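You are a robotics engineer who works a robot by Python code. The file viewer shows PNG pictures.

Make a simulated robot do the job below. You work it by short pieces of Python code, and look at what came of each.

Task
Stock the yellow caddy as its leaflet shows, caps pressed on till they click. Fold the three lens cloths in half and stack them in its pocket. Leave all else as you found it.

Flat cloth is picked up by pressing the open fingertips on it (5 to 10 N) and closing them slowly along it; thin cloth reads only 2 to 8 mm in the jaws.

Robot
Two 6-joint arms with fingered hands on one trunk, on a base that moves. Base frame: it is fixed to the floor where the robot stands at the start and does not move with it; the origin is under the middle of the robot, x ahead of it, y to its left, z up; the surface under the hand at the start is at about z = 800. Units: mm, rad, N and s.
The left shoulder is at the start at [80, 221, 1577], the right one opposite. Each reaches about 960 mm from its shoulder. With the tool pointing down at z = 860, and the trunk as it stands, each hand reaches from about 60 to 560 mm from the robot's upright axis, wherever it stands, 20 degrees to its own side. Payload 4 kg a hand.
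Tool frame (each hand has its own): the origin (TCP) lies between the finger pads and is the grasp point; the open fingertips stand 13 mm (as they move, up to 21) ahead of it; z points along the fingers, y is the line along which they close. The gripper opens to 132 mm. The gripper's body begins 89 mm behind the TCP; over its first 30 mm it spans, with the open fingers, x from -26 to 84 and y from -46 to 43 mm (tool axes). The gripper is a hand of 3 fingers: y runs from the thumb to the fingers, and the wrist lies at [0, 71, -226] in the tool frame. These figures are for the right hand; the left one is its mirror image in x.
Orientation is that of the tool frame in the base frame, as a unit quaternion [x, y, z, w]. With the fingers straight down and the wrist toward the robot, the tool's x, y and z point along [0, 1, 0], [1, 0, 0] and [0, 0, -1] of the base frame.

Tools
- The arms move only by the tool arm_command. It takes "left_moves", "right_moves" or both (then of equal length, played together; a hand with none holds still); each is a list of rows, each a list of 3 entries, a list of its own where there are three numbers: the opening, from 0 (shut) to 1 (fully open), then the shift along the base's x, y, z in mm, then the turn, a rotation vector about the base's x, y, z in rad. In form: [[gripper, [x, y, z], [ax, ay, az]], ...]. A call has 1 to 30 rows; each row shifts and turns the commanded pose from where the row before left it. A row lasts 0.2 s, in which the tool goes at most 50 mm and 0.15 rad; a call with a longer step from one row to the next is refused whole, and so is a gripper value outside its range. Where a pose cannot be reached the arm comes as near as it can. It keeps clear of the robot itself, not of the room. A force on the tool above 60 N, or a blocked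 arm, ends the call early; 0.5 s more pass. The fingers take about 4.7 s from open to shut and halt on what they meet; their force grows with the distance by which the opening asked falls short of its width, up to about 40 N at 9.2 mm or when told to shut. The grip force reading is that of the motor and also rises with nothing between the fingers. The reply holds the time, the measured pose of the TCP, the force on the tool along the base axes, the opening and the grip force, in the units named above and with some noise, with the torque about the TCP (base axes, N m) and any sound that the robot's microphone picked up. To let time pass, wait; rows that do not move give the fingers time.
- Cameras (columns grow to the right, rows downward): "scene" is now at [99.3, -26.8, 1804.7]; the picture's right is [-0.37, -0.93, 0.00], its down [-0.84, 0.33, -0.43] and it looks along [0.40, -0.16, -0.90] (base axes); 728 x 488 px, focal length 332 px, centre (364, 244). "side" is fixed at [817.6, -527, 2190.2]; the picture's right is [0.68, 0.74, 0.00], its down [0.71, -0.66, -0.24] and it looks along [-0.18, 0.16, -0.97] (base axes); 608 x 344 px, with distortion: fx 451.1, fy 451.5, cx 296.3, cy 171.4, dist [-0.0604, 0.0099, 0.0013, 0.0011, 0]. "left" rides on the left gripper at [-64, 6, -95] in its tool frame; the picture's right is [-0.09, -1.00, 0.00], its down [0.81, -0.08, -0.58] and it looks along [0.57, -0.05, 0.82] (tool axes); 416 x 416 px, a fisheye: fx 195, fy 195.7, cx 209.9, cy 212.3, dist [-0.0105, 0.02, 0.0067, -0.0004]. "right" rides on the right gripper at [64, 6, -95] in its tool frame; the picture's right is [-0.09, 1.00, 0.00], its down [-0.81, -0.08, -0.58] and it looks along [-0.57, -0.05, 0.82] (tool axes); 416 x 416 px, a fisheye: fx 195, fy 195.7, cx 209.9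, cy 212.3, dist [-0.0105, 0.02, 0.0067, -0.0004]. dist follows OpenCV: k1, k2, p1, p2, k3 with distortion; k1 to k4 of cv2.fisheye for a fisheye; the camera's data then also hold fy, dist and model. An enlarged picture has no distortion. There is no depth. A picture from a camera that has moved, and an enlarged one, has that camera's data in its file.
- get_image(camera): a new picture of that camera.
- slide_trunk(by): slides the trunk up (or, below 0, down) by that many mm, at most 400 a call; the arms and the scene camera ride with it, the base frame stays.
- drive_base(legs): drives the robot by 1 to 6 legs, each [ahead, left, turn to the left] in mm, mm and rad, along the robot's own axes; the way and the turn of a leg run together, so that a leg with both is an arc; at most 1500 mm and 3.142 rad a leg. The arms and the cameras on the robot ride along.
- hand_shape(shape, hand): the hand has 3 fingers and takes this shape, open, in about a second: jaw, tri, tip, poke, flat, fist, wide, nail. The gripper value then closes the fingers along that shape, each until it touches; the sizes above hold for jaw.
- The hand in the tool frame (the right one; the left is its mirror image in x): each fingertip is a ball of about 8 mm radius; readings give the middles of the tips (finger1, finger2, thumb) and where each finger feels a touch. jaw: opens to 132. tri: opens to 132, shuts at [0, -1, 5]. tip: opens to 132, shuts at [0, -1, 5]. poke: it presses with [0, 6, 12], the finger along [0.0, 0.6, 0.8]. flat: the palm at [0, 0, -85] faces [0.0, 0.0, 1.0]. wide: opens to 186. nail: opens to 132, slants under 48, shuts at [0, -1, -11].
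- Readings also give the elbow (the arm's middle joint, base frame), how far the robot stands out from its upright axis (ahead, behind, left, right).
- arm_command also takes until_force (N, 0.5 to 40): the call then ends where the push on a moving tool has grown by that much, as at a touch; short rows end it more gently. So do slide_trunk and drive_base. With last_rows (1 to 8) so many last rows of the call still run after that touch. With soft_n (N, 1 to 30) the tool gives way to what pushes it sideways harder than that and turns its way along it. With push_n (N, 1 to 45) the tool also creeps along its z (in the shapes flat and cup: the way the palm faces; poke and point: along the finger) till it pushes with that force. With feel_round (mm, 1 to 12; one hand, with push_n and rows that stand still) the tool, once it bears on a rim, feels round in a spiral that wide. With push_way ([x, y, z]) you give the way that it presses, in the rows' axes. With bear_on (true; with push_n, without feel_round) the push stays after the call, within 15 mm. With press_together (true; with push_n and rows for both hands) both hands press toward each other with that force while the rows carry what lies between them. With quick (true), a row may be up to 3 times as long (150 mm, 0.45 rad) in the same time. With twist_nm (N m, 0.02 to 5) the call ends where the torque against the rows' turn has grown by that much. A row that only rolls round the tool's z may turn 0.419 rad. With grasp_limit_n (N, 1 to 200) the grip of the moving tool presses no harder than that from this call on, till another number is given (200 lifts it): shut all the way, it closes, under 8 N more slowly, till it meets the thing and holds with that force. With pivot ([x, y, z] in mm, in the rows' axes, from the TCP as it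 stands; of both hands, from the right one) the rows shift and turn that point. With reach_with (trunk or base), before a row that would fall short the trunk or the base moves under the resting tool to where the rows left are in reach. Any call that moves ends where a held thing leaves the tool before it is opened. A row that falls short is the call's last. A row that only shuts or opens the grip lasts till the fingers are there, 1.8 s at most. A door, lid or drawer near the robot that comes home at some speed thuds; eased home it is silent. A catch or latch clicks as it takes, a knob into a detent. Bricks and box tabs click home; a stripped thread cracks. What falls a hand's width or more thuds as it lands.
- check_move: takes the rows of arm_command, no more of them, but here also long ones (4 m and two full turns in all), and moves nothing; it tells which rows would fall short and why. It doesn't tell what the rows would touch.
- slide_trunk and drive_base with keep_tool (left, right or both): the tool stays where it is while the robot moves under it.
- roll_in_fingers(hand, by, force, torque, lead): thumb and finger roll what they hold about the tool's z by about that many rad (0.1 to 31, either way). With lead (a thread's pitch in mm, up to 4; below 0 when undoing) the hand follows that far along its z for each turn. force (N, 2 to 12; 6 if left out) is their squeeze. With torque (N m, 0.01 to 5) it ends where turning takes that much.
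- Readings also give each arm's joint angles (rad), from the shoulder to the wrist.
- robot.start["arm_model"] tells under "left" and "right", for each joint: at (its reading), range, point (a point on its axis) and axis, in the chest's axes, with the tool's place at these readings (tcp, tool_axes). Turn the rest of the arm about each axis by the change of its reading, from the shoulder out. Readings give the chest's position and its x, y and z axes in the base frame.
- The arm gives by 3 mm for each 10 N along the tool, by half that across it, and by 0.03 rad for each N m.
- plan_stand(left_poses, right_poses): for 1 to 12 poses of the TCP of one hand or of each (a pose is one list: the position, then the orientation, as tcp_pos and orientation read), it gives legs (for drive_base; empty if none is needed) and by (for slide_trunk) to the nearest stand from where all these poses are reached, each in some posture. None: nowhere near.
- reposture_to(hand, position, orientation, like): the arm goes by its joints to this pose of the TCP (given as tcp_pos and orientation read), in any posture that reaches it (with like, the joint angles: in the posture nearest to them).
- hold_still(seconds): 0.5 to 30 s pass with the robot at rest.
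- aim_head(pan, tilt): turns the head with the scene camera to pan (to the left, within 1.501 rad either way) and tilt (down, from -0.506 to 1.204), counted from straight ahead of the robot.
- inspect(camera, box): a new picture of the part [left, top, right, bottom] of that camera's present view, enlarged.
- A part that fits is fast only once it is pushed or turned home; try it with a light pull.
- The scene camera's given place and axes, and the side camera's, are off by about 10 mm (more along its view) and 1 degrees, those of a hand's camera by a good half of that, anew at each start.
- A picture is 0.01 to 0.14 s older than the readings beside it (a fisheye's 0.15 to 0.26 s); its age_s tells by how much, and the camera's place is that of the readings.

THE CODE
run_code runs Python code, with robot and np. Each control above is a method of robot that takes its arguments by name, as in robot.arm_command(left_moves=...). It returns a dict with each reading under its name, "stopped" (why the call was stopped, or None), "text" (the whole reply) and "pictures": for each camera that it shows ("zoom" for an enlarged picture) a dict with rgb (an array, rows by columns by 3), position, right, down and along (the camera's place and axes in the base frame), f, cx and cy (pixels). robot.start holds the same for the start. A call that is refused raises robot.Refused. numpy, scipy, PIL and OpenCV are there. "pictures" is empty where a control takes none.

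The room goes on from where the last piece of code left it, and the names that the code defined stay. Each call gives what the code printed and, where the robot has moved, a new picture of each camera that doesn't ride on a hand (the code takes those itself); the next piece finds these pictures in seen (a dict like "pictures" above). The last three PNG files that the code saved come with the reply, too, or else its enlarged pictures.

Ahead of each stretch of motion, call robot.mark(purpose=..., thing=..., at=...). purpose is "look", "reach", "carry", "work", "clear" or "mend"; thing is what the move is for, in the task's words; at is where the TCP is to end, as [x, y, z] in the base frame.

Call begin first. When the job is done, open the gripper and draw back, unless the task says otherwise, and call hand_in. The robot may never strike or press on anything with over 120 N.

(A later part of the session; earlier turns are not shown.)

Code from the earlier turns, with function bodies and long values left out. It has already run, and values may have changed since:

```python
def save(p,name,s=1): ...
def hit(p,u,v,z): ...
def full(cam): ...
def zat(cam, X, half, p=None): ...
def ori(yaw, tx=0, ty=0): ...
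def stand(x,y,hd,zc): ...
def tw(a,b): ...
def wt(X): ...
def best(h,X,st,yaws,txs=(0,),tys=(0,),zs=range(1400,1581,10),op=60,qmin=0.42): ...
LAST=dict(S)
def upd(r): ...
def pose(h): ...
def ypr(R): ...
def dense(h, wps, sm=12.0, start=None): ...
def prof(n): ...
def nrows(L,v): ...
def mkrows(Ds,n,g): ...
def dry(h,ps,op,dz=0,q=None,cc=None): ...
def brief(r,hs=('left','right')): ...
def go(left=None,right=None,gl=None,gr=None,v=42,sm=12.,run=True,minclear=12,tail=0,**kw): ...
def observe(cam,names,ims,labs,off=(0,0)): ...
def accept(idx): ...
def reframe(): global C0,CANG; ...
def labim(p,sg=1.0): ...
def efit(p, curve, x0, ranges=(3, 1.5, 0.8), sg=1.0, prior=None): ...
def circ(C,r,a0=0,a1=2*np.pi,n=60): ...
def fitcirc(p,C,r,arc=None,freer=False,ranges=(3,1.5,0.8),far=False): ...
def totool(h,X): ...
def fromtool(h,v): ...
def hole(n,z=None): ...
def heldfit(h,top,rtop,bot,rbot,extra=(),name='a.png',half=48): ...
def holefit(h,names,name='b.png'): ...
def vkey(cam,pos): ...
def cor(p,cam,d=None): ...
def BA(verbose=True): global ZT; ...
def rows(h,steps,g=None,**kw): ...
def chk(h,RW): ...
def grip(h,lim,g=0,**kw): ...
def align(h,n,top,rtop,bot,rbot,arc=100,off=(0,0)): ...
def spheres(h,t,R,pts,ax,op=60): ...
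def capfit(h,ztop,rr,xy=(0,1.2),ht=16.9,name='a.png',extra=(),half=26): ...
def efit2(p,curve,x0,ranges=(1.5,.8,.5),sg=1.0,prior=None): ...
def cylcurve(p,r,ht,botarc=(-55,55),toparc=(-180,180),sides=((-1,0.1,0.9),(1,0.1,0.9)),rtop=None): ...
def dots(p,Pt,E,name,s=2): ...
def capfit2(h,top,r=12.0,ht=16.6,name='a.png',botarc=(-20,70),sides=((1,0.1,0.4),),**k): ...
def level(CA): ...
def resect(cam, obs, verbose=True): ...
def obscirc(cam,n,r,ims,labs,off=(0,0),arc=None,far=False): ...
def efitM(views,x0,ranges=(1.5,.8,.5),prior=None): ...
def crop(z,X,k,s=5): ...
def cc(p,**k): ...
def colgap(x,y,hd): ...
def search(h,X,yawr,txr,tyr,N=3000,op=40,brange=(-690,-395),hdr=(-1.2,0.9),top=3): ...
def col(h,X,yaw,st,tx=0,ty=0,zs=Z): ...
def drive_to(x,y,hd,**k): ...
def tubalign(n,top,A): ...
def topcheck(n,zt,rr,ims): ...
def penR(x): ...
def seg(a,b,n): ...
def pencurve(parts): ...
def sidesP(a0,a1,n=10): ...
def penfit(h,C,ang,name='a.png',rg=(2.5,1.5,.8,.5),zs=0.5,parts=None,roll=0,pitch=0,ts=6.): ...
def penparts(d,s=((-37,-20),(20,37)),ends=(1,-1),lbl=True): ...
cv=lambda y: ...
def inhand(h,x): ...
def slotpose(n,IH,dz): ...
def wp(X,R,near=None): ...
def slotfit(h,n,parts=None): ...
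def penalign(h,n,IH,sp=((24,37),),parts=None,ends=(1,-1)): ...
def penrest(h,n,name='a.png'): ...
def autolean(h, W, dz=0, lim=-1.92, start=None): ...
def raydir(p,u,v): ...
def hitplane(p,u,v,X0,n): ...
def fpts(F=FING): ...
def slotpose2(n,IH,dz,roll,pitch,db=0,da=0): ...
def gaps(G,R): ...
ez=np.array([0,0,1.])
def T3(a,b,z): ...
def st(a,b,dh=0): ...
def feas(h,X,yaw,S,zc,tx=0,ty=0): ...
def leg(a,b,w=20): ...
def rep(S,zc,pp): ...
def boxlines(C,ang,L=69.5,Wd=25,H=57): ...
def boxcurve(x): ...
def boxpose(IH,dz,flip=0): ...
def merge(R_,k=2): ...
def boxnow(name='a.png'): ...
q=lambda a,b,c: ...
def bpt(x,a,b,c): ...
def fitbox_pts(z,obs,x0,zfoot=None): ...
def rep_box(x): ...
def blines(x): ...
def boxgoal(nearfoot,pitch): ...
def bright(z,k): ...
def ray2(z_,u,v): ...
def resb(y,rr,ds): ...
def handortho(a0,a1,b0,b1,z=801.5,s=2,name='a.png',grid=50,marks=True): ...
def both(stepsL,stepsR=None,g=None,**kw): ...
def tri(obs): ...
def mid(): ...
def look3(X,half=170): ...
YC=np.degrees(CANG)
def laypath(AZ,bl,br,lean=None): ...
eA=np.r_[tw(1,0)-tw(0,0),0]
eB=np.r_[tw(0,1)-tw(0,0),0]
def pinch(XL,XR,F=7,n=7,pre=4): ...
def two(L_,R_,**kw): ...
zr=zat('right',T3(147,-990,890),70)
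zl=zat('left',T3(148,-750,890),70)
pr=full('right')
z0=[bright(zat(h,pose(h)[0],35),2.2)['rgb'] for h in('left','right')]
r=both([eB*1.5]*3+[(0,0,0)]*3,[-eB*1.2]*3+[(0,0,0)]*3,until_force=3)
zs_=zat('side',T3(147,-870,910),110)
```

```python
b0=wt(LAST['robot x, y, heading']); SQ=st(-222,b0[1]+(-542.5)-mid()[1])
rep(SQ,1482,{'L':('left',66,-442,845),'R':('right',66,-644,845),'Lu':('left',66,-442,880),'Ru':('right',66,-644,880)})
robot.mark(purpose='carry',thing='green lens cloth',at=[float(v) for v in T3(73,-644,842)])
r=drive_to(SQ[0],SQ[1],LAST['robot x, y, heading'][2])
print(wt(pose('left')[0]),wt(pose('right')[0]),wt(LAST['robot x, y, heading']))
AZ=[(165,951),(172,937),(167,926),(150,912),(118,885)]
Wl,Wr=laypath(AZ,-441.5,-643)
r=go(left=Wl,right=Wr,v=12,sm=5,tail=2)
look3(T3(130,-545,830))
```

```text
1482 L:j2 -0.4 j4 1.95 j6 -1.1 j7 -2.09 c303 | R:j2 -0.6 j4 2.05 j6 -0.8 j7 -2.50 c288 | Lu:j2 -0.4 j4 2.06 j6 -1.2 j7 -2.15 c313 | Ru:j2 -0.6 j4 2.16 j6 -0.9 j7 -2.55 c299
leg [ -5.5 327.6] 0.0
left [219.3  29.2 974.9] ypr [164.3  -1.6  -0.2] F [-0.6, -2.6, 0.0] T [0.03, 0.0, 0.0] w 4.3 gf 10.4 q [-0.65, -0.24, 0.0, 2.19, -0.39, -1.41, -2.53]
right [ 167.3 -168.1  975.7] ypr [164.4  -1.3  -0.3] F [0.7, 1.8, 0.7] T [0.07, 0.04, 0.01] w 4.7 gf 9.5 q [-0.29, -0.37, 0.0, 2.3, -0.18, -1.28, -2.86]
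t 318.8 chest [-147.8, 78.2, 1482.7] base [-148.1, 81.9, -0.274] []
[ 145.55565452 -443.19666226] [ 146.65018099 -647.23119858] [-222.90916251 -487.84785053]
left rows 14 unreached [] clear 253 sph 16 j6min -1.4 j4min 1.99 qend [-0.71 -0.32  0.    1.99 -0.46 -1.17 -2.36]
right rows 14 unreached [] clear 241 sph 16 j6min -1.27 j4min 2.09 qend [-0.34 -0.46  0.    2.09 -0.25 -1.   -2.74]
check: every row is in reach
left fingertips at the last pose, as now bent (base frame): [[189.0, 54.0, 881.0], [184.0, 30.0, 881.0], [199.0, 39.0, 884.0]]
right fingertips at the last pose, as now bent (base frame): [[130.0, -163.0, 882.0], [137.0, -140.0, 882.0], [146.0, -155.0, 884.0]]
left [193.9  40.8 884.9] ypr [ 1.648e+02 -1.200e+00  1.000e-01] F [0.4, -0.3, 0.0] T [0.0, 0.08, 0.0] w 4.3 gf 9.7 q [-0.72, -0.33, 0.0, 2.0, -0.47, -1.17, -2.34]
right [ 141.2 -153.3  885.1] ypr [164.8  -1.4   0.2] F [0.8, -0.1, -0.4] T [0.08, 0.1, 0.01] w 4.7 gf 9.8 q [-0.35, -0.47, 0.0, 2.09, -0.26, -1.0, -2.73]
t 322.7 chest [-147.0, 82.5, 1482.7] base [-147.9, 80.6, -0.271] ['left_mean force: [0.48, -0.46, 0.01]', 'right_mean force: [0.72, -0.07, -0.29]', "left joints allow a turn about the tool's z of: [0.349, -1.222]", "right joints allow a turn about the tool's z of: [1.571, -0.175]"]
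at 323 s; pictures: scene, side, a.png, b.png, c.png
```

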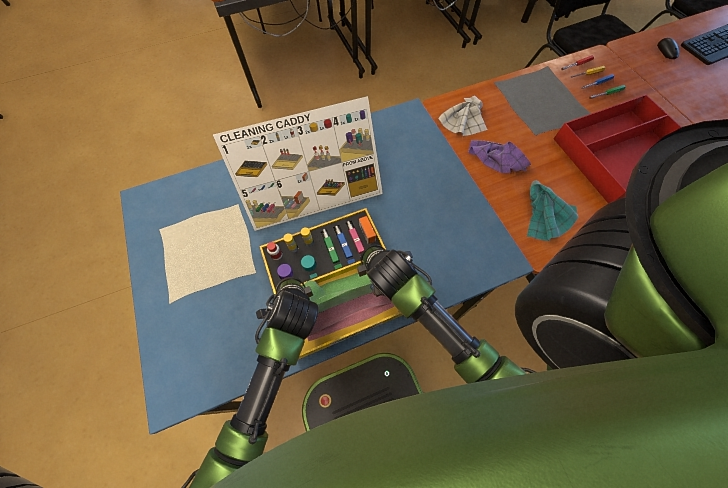

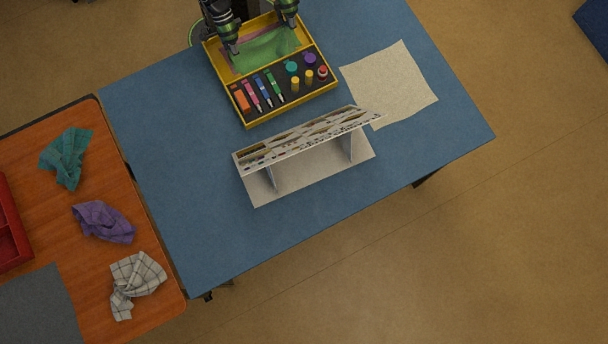

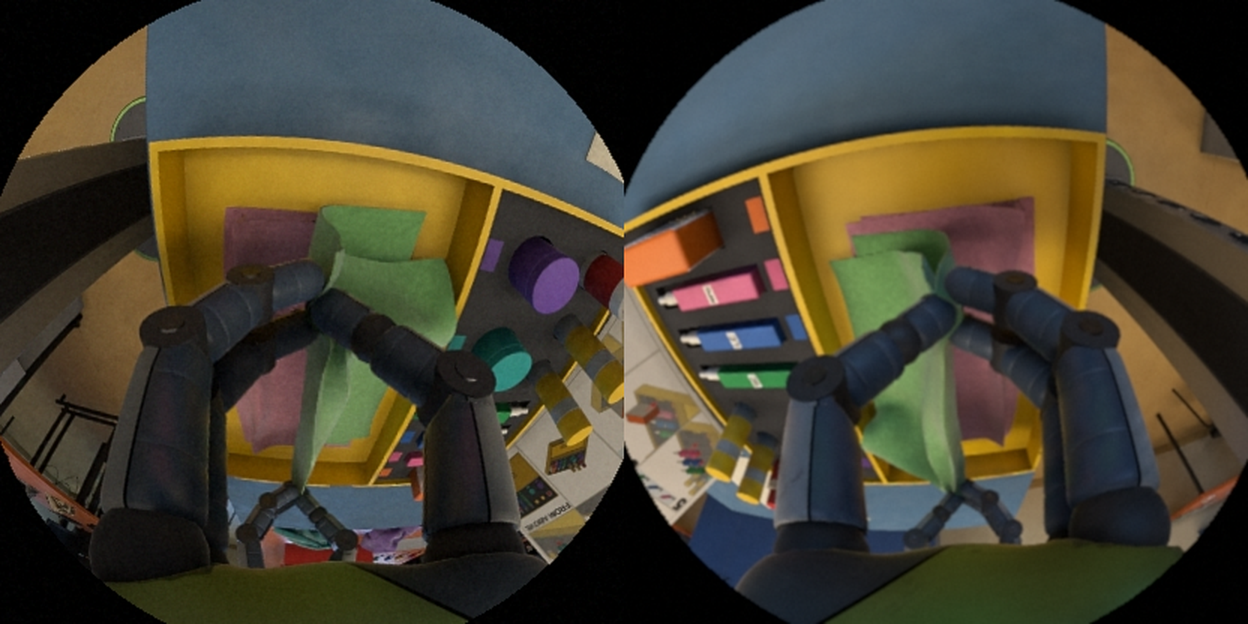

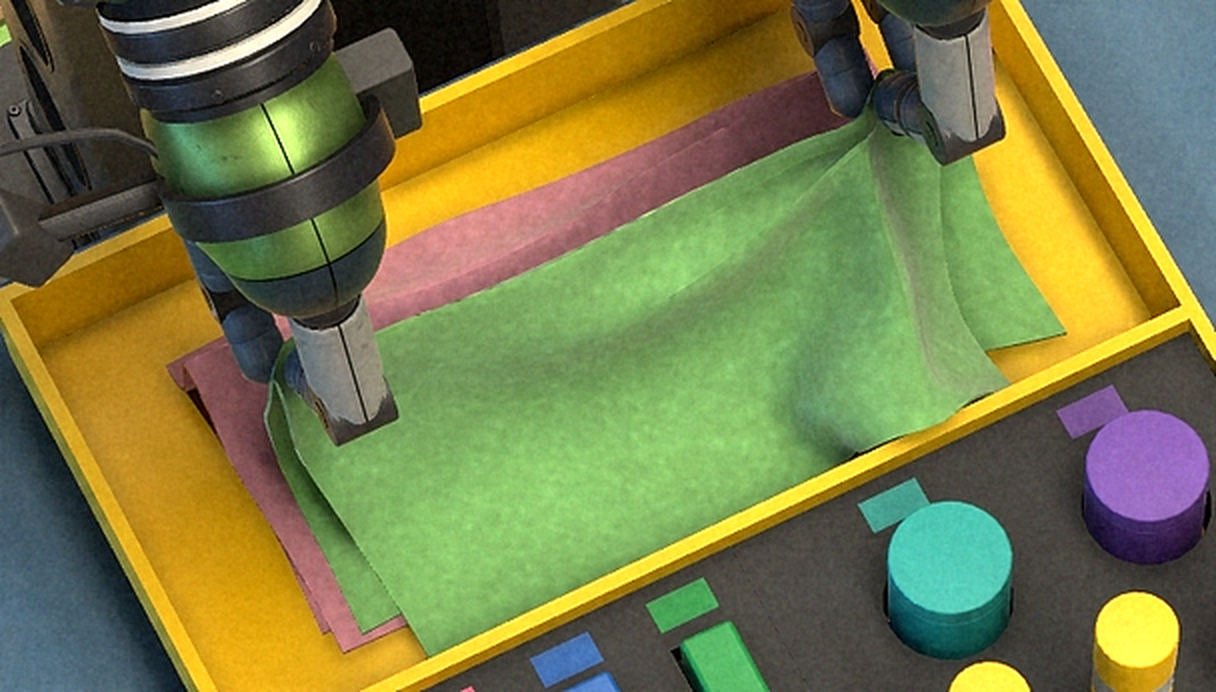

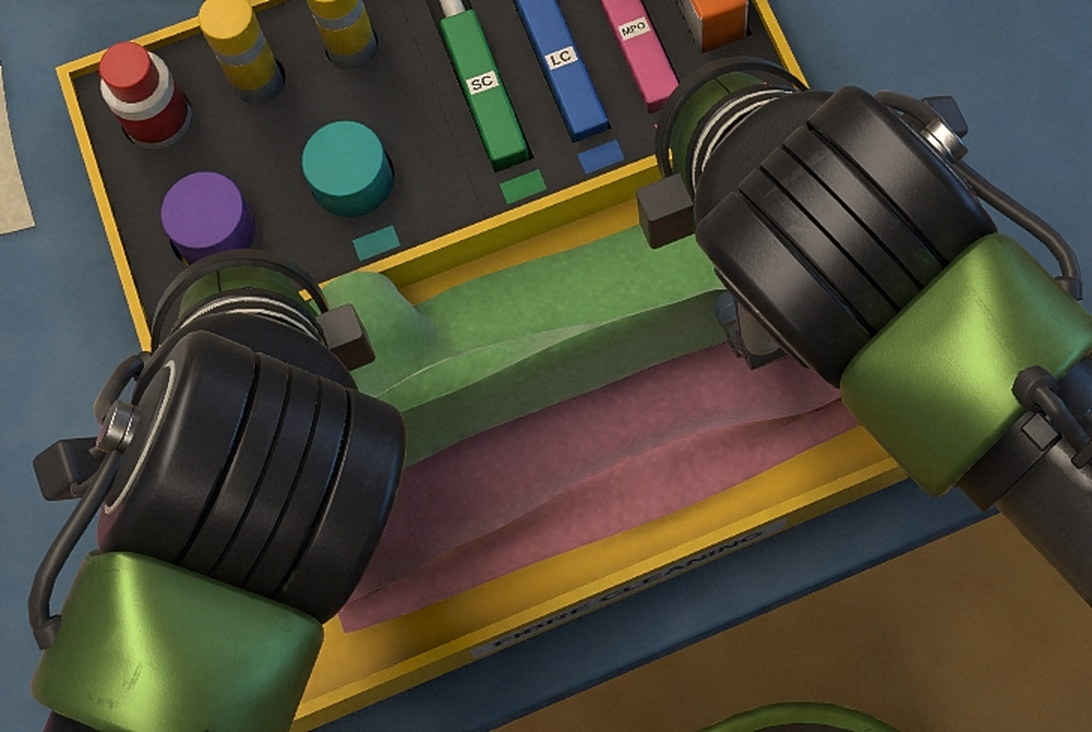

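```python
Wl,Wr=laypath([(90,861),(71,843)],-444.5,-646)
r=go(left=Wl,right=Wr,v=12,sm=5,tail=2)
look3(T3(115,-545,830))
handortho(10,220,-720,-370,z=814,s=1.8,marks=False,name='c.png')
```

```text
left rows 8 unreached [] clear 279 sph 16 j6min -1.17 j4min 1.92 qend [-0.86 -0.39  0.    1.92 -0.55 -1.12 -2.13]
right rows 8 unreached [] clear 266 sph 16 j6min -0.99 j4min 2.02 qend [-0.39 -0.57  0.    2.02 -0.32 -0.85 -2.62]
check: every row is in reach
left fingertips at the last pose, as now bent (base frame): [[143.0, 60.0, 839.0], [138.0, 37.0, 839.0], [153.0, 45.0, 842.0]]
right fingertips at the last pose, as now bent (base frame): [[83.0, -157.0, 839.0], [90.0, -134.0, 839.0], [99.0, -149.0, 842.0]]
left [147.6  47.1 843.3] ypr [164.8  -1.6  -0.2] F [0.5, -0.9, 0.4] T [0.07, 0.1, 0.01] w 4.3 gf 10.4 q [-0.87, -0.39, 0.0, 1.93, -0.56, -1.13, -2.13]
right [  93.5 -147.1  843.2] ypr [164.7  -1.4   0.2] F [0.3, -0.6, 1.0] T [0.18, 0.04, 0.03] w 4.7 gf 9.9 q [-0.41, -0.58, 0.0, 2.03, -0.34, -0.85, -2.6]
t 325.0 chest [-147.4, 82.5, 1482.7] base [-147.9, 80.6, -0.271] ['left_mean force: [0.31, -0.94, 0.27]', 'right_mean force: [0.57, -0.28, 0.62]', "left joints allow a turn about the tool's z of: [0.524, -1.396]", "right joints allow a turn about the tool's z of: [1.745, -0.175]"]
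at 325 s; pictures: scene, side, a.png, b.png, c.png
```

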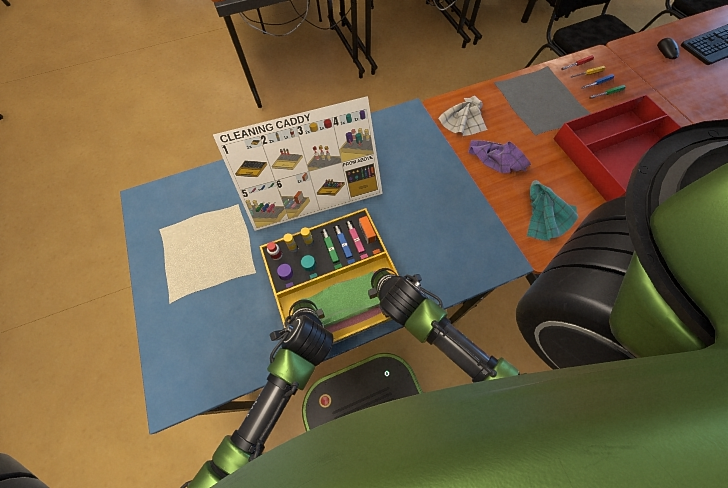

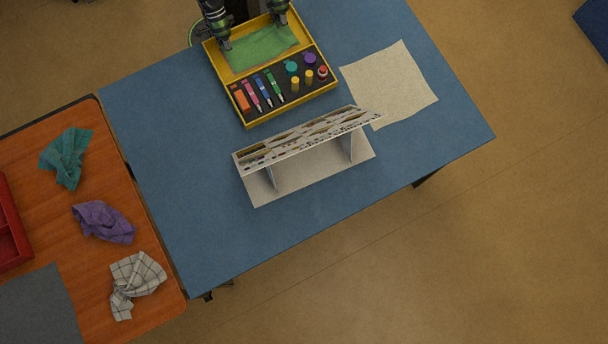

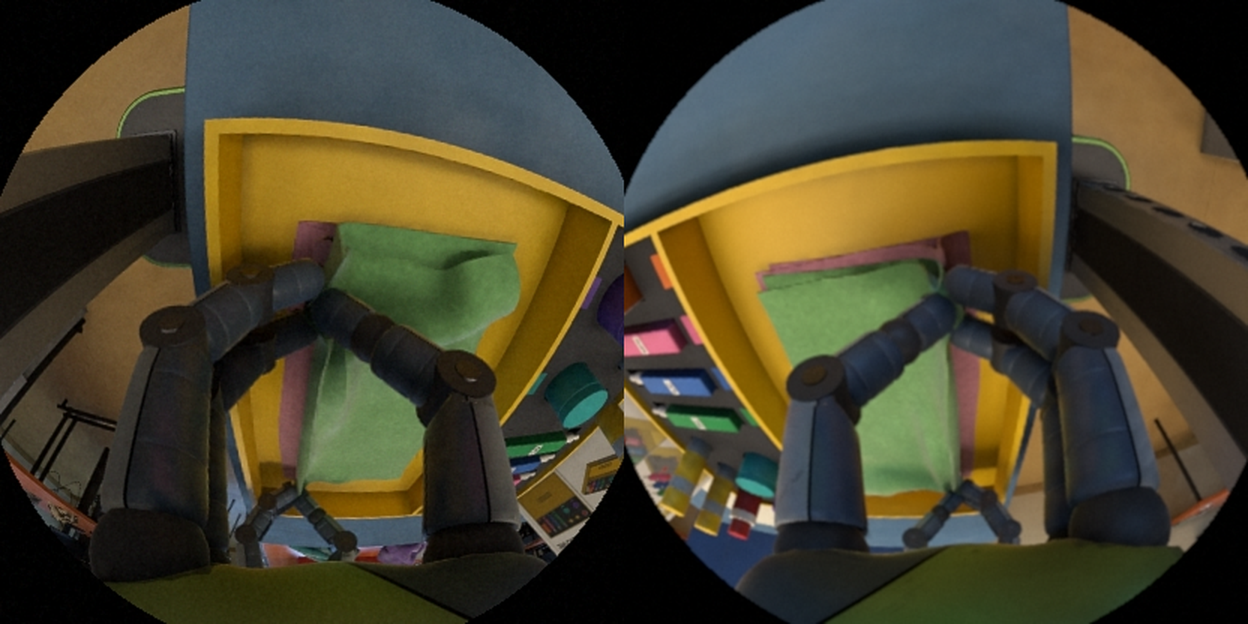

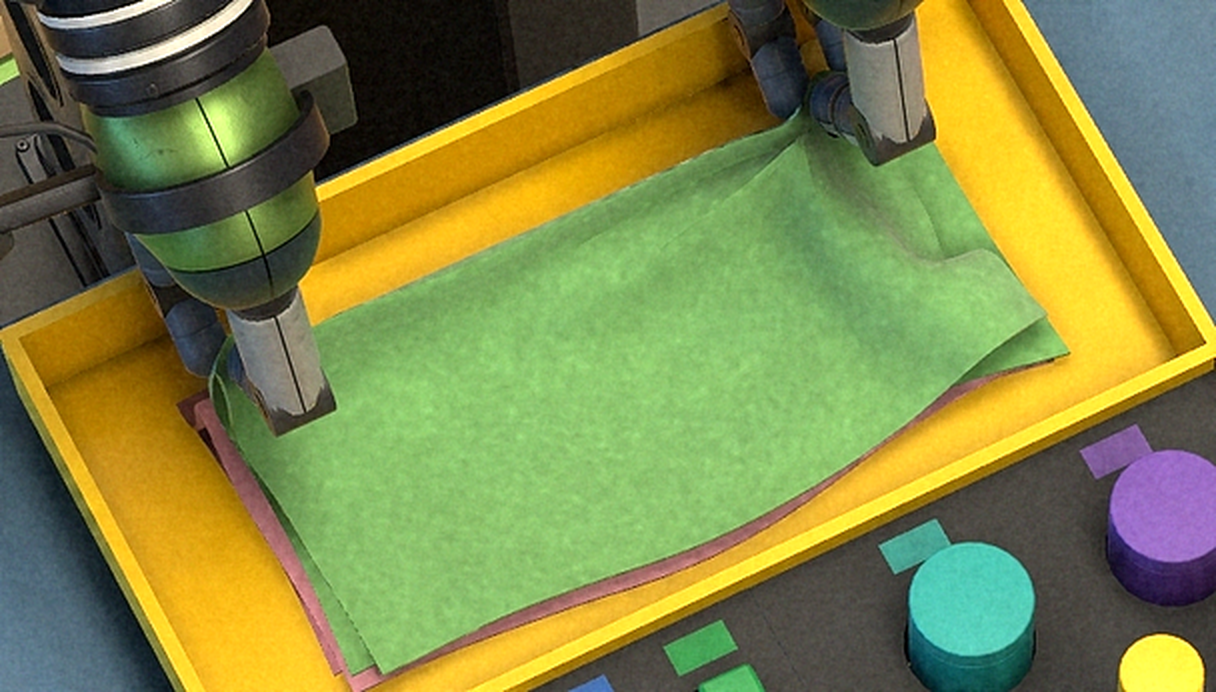

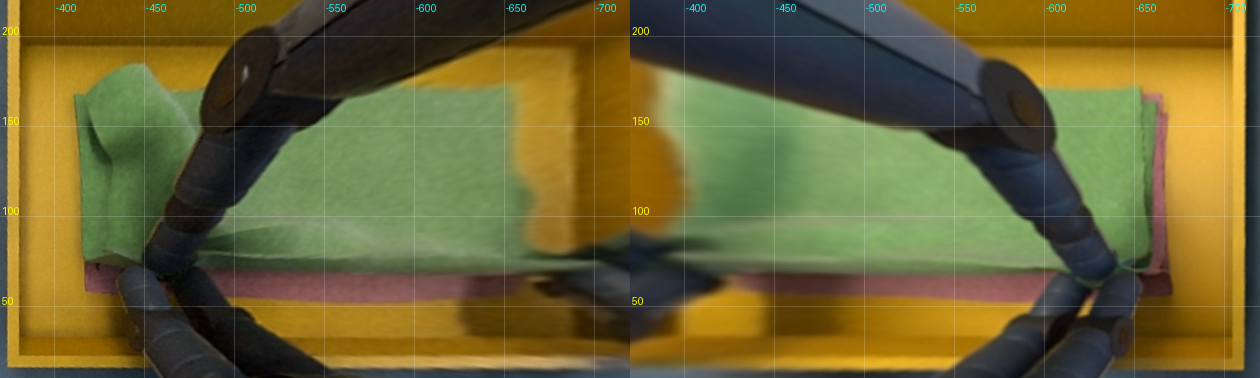

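```python
robot.mark(purpose='clear',thing='green lens cloth',at=[float(v) for v in T3(66,-646,880)])
r=both([-eA*1.4+ez*0.5]*5+[(0,0,0)]*2,g=[0.08,0.12,0.16,0.2,0.2,0.2,0.2]); print(r['left_fingertips'],r['right_fingertips'])
look3(T3(105,-545,830))
handortho(10,220,-720,-370,z=816,s=1.8,marks=False,name='c.png')
```

```text
left [140.1  49.  845.7] ypr [ 1.648e+02 -1.700e+00 -1.000e-01] F [0.8, -0.6, 0.2] T [0.08, 0.08, 0.01] w 27.3 gf 0.1 q [-0.9, -0.41, 0.0, 1.94, -0.57, -1.15, -2.1]
right [  86.6 -145.4  845.8] ypr [164.7  -1.4   0.2] F [0.7, -1.1, 0.5] T [0.15, 0.08, 0.02] w 27.6 gf 0.2 q [-0.43, -0.6, 0.0, 2.05, -0.35, -0.85, -2.57]
t 326.5 chest [-147.4, 82.6, 1482.7] base [-147.9, 80.6, -0.271] ['left_mean force: [0.71, -0.52, 0.2]', 'right_mean force: [0.34, -0.96, 0.63]', "left joints allow a turn about the tool's z of: [0.524, -1.222]", "right joints allow a turn about the tool's z of: [1.745, -0.175]"]
[[-11.6, 20.6, 5.4], [11.1, 21.0, 4.6], [-0.3, -22.4, 4.7]] [[11.5, 20.8, 5.5], [-12.0, 21.3, 4.8], [-0.8, -22.8, 4.1]]
at 327 s; pictures: scene, side, a.png, b.png, c.png
```

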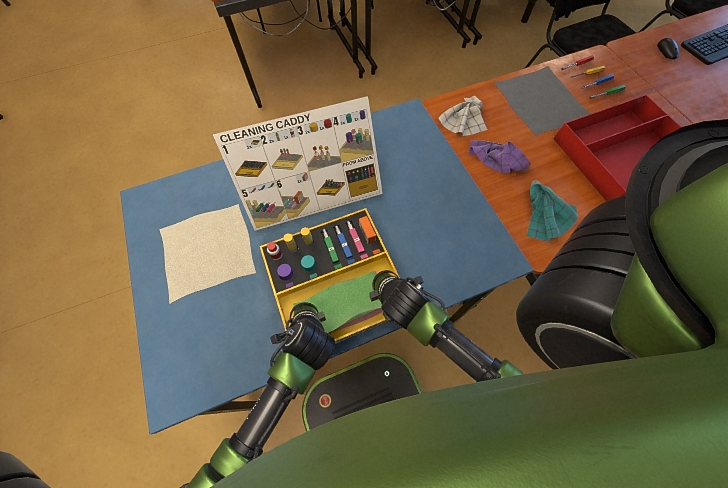

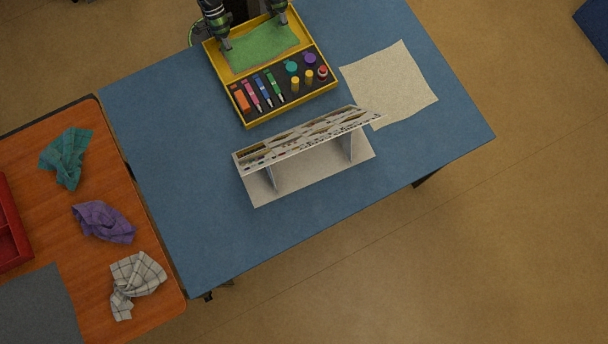

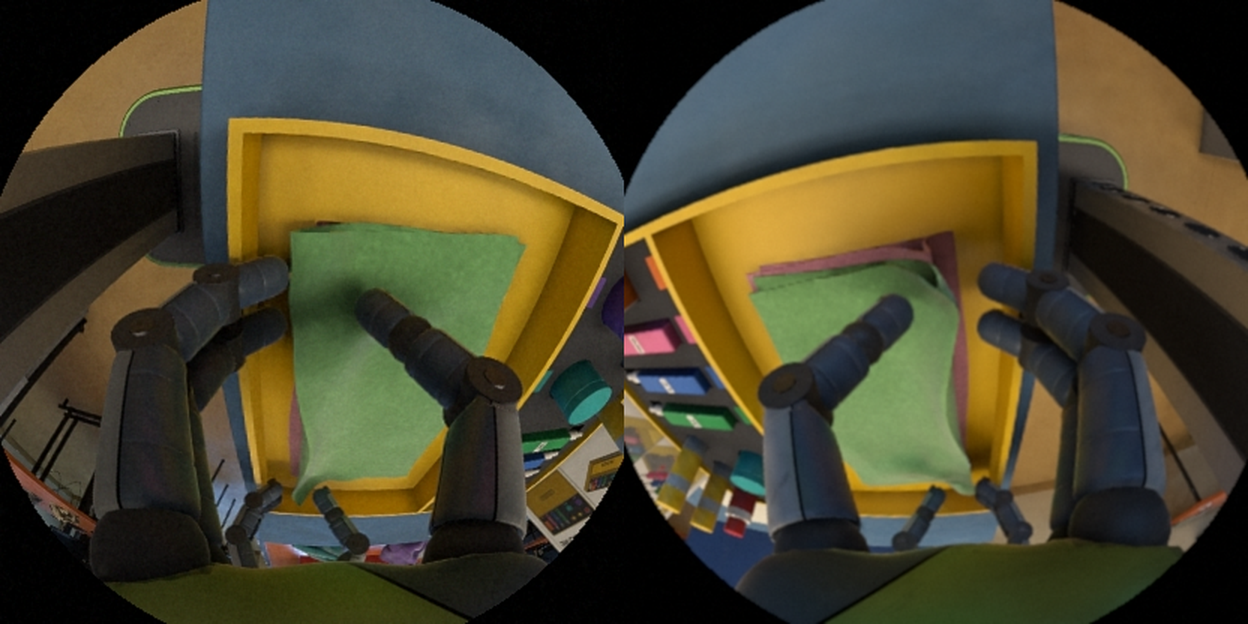

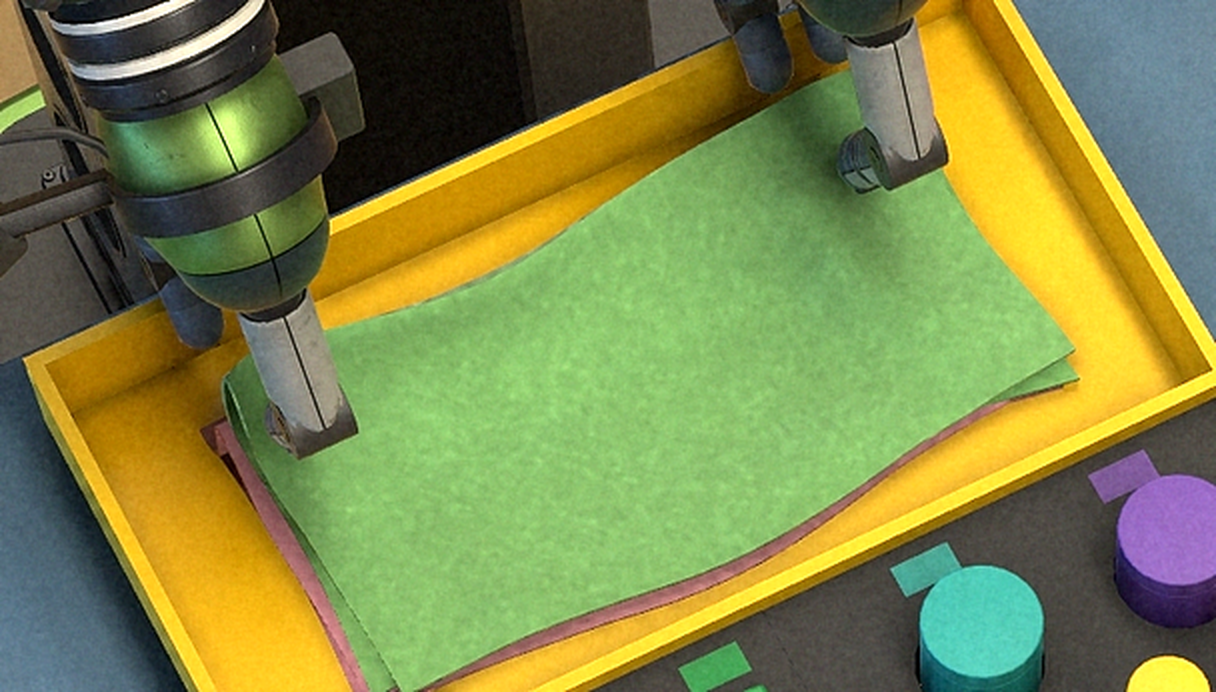

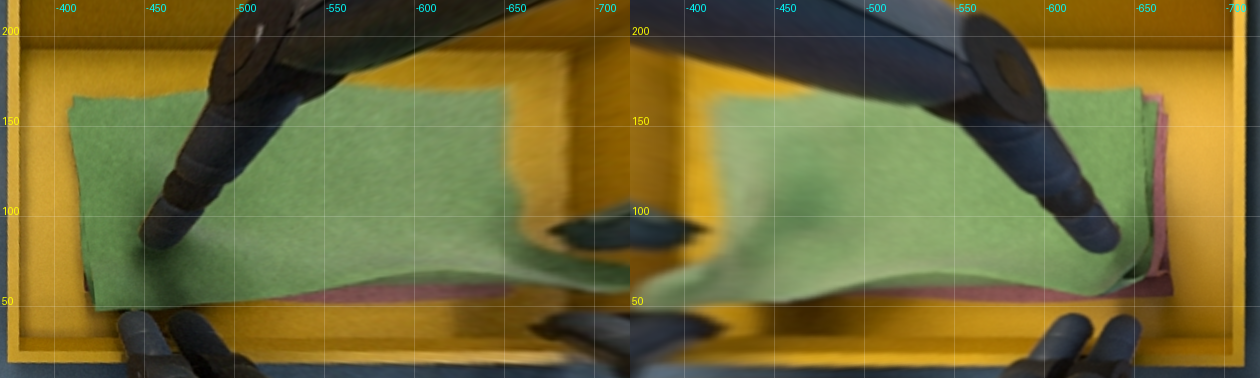

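```python
zl=zat('left',T3(66,-428,825),35); zr=zat('right',T3(66,-655,828),35)
save(np.hstack([bright(zl,1.8)['rgb'],bright(zr,1.8)['rgb']]),'a.png',1.5)
zl2=zat('left',T3(66,-600,828),60); zr2=zat('right',T3(66,-480,828),60)
save(np.hstack([bright(zl2,1.8)['rgb'],bright(zr2,1.8)['rgb']]),'b.png',1.5)
zs_=zat('side',T3(80,-640,815),40); save(bright(zs_,1.7),'c.png',2)
```

```text
at 327 s; pictures: a.png, b.png, c.png
```

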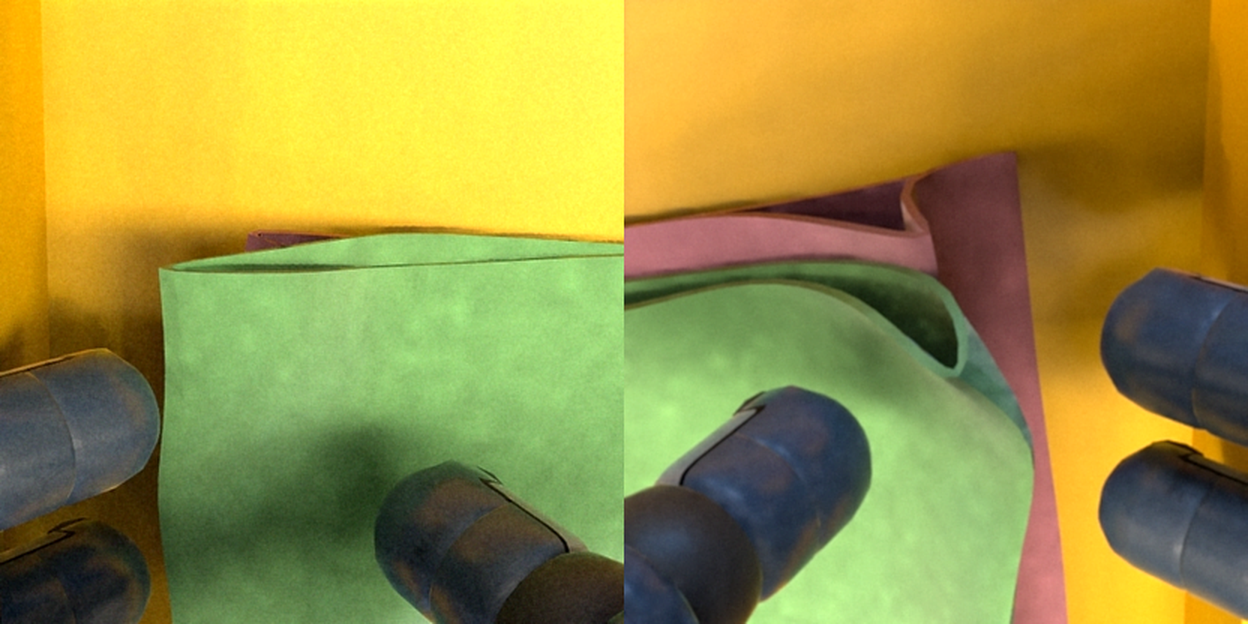

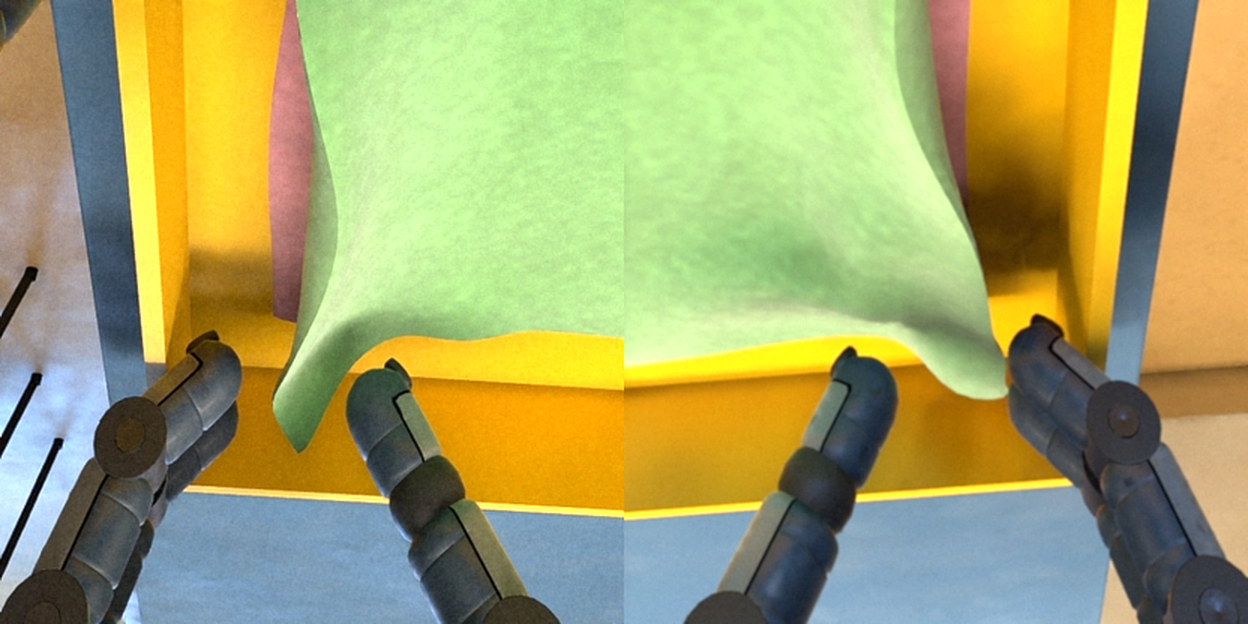

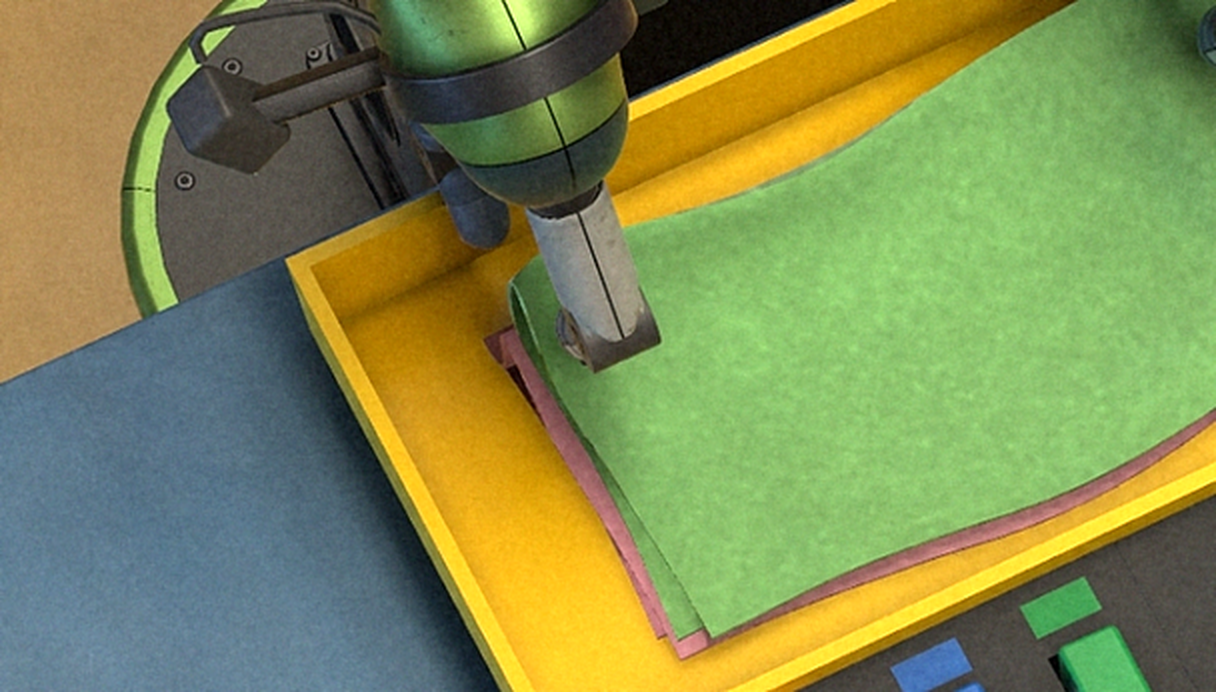

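```python
TH=np.array([0,-22.6,4.3])
def thumbwp(a,b,z_,tx,yaw):
    R=ori(np.radians(yaw),np.radians(tx),0); return (T3(a,b,z_)-R@TH,yaw,tx,0)
F26={'f1':[(-12,21,5),(-12,37,-14),(-12,46,-43.4)],'th':[(0,-22.6,4.3),(0,-38,-14.5),(0,-47,-43.4)]}
def rimgap(X,R):
    v=np.array(F26['f1'],float); P=np.vstack([np.linspace(v[i],v[i+1],8) for i in range(2)]); Q=np.array([np.r_[wt(X+R@q),(X+R@q)[2]] for q in P])
    return float((np.hypot(np.maximum(abs(Q[:,0]-28)-3,0),np.maximum(Q[:,2]-838,0))-9.5).min())
PT=[(78,844,-14),(66,840,-28),(61,833,-35)]
Wl=[thumbwp(a,-444.5,z_,tx,YC-180) for a,z_,tx in PT]; Wr=[thumbwp(a,-644,z_,tx,YC+180) for a,z_,tx in PT]
Dd=dense('right',Wr,5)[0]; print([round(rimgap(d[:3],ori(*d[3:])),1) for d in Dd[::12]], rimgap(Dd[-1,:3]-ez*9,ori(*Dd[-1,3:])))
RW=go(left=Wl,right=Wr,v=30,sm=5,run=False)
```

```text
[1.0, 1.6, 2.0, 3.0, 4.4, 6.1, 7.3, 8.1, 8.9, 9.9, 10.9, 11.8, 11.9, 11.2, 10.4] 0.9347567584124459
left rows 10 unreached [] clear 304 sph 20 j6min -1.52 j4min 1.76 qend [-0.59 -0.17  0.    1.76 -0.05 -1.52 -2.54]
right rows 10 unreached [] clear 290 sph 20 j6min -1.49 j4min 1.86 qend [-0.25 -0.29  0.    1.86 -0.02 -1.49 -2.9 ]
check: every row is in reach
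left fingertips at the last pose, as now bent (base frame): [[106.0, 70.0, 857.0], [100.0, 47.0, 857.0], [138.0, 49.0, 833.0]]
right fingertips at the last pose, as now bent (base frame): [[47.0, -145.0, 857.0], [54.0, -122.0, 857.0], [86.0, -143.0, 833.0]]
at 327 s; pictures: scene, side
```

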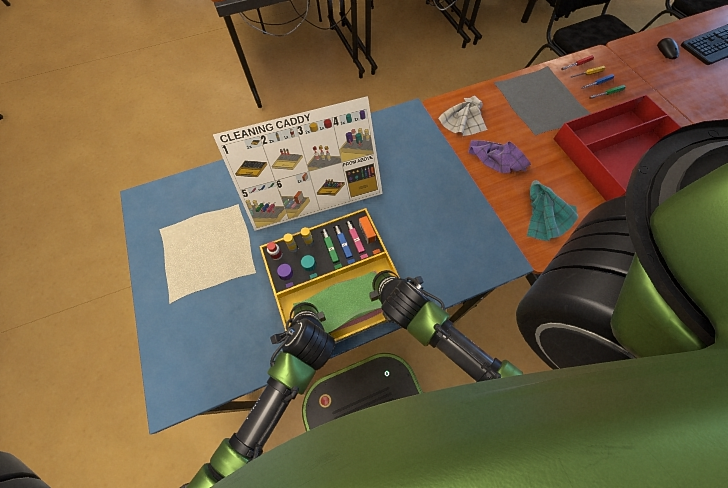

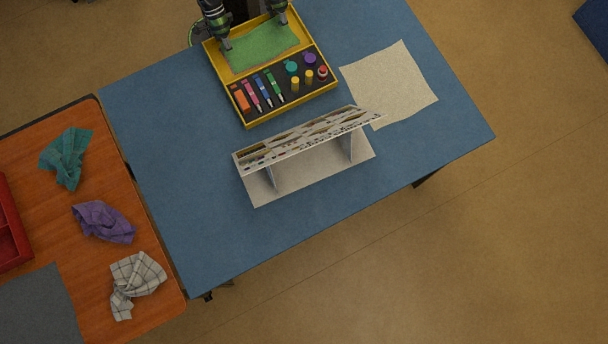

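```python
robot.mark(purpose='work',thing='green lens cloth',at=[float(v) for v in Wr[-1][0]-ez*7])
r=go(left=Wl,right=Wr,v=30,sm=5)
r=both([(0,0,-3),(0,0,-2.5),(0,0,-2),(0,0,0),(0,0,0)],until_force=3)
look3(T3(105,-545,830))
```

```text
left rows 10 unreached [] clear 304 sph 20 j6min -1.52 j4min 1.76 qend [-0.59 -0.17  0.    1.76 -0.05 -1.52 -2.54]
right rows 10 unreached [] clear 290 sph 20 j6min -1.49 j4min 1.86 qend [-0.25 -0.29  0.    1.86 -0.02 -1.49 -2.9 ]
check: every row is in reach
left fingertips at the last pose, as now bent (base frame): [[106.0, 70.0, 857.0], [100.0, 47.0, 857.0], [138.0, 49.0, 833.0]]
right fingertips at the last pose, as now bent (base frame): [[47.0, -145.0, 857.0], [54.0, -122.0, 857.0], [86.0, -143.0, 833.0]]
left [122.4  54.1 848.9] ypr [164.5 -34.9   0.5] F [1.3, -0.1, 0.6] T [-0.04, 0.08, 0.07] w 27.3 gf 0.1 q [-0.59, -0.18, 0.0, 1.77, -0.04, -1.51, -2.54]
right [  70.2 -138.   849.5] ypr [164.7 -34.9  -0.3] F [2.2, 0.5, 1.2] T [-0.07, 0.22, 0.04] w 27.9 gf 0.1 q [-0.25, -0.3, 0.0, 1.87, -0.02, -1.48, -2.89]
t 329.2 chest [-146.7, 82.3, 1482.7] base [-147.9, 80.6, -0.271] ["left joints allow a turn about the tool's z of: [0.349, -0.873]", "right joints allow a turn about the tool's z of: [1.047, 0.0]"]
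left [122.5  54.5 842. ] ypr [164.5 -34.8   0.4] F [1.1, 0.2, 0.8] T [-0.1, 0.04, 0.07] w 27.3 gf 0.1 q [-0.59, -0.18, 0.0, 1.75, -0.04, -1.49, -2.54]
right [  69.9 -138.   841.9] ypr [164.6 -35.   -0.3] F [2.6, 0.0, 2.0] T [-0.01, 0.25, 0.0] w 27.9 gf 0.1 q [-0.25, -0.3, 0.0, 1.84, -0.02, -1.46, -2.89]
t 330.4 chest [-146.6, 82.3, 1482.7] base [-147.9, 80.6, -0.271] ['left_mean force: [1.26, 0.2, 0.62]', 'right_mean force: [2.7, -0.2, 1.95]', "left joints allow a turn about the tool's z of: [0.349, -0.873]", "right joints allow a turn about the tool's z of: [1.222, 0.0]"]
at 330 s; pictures: scene, side, a.png, b.png, c.png
```

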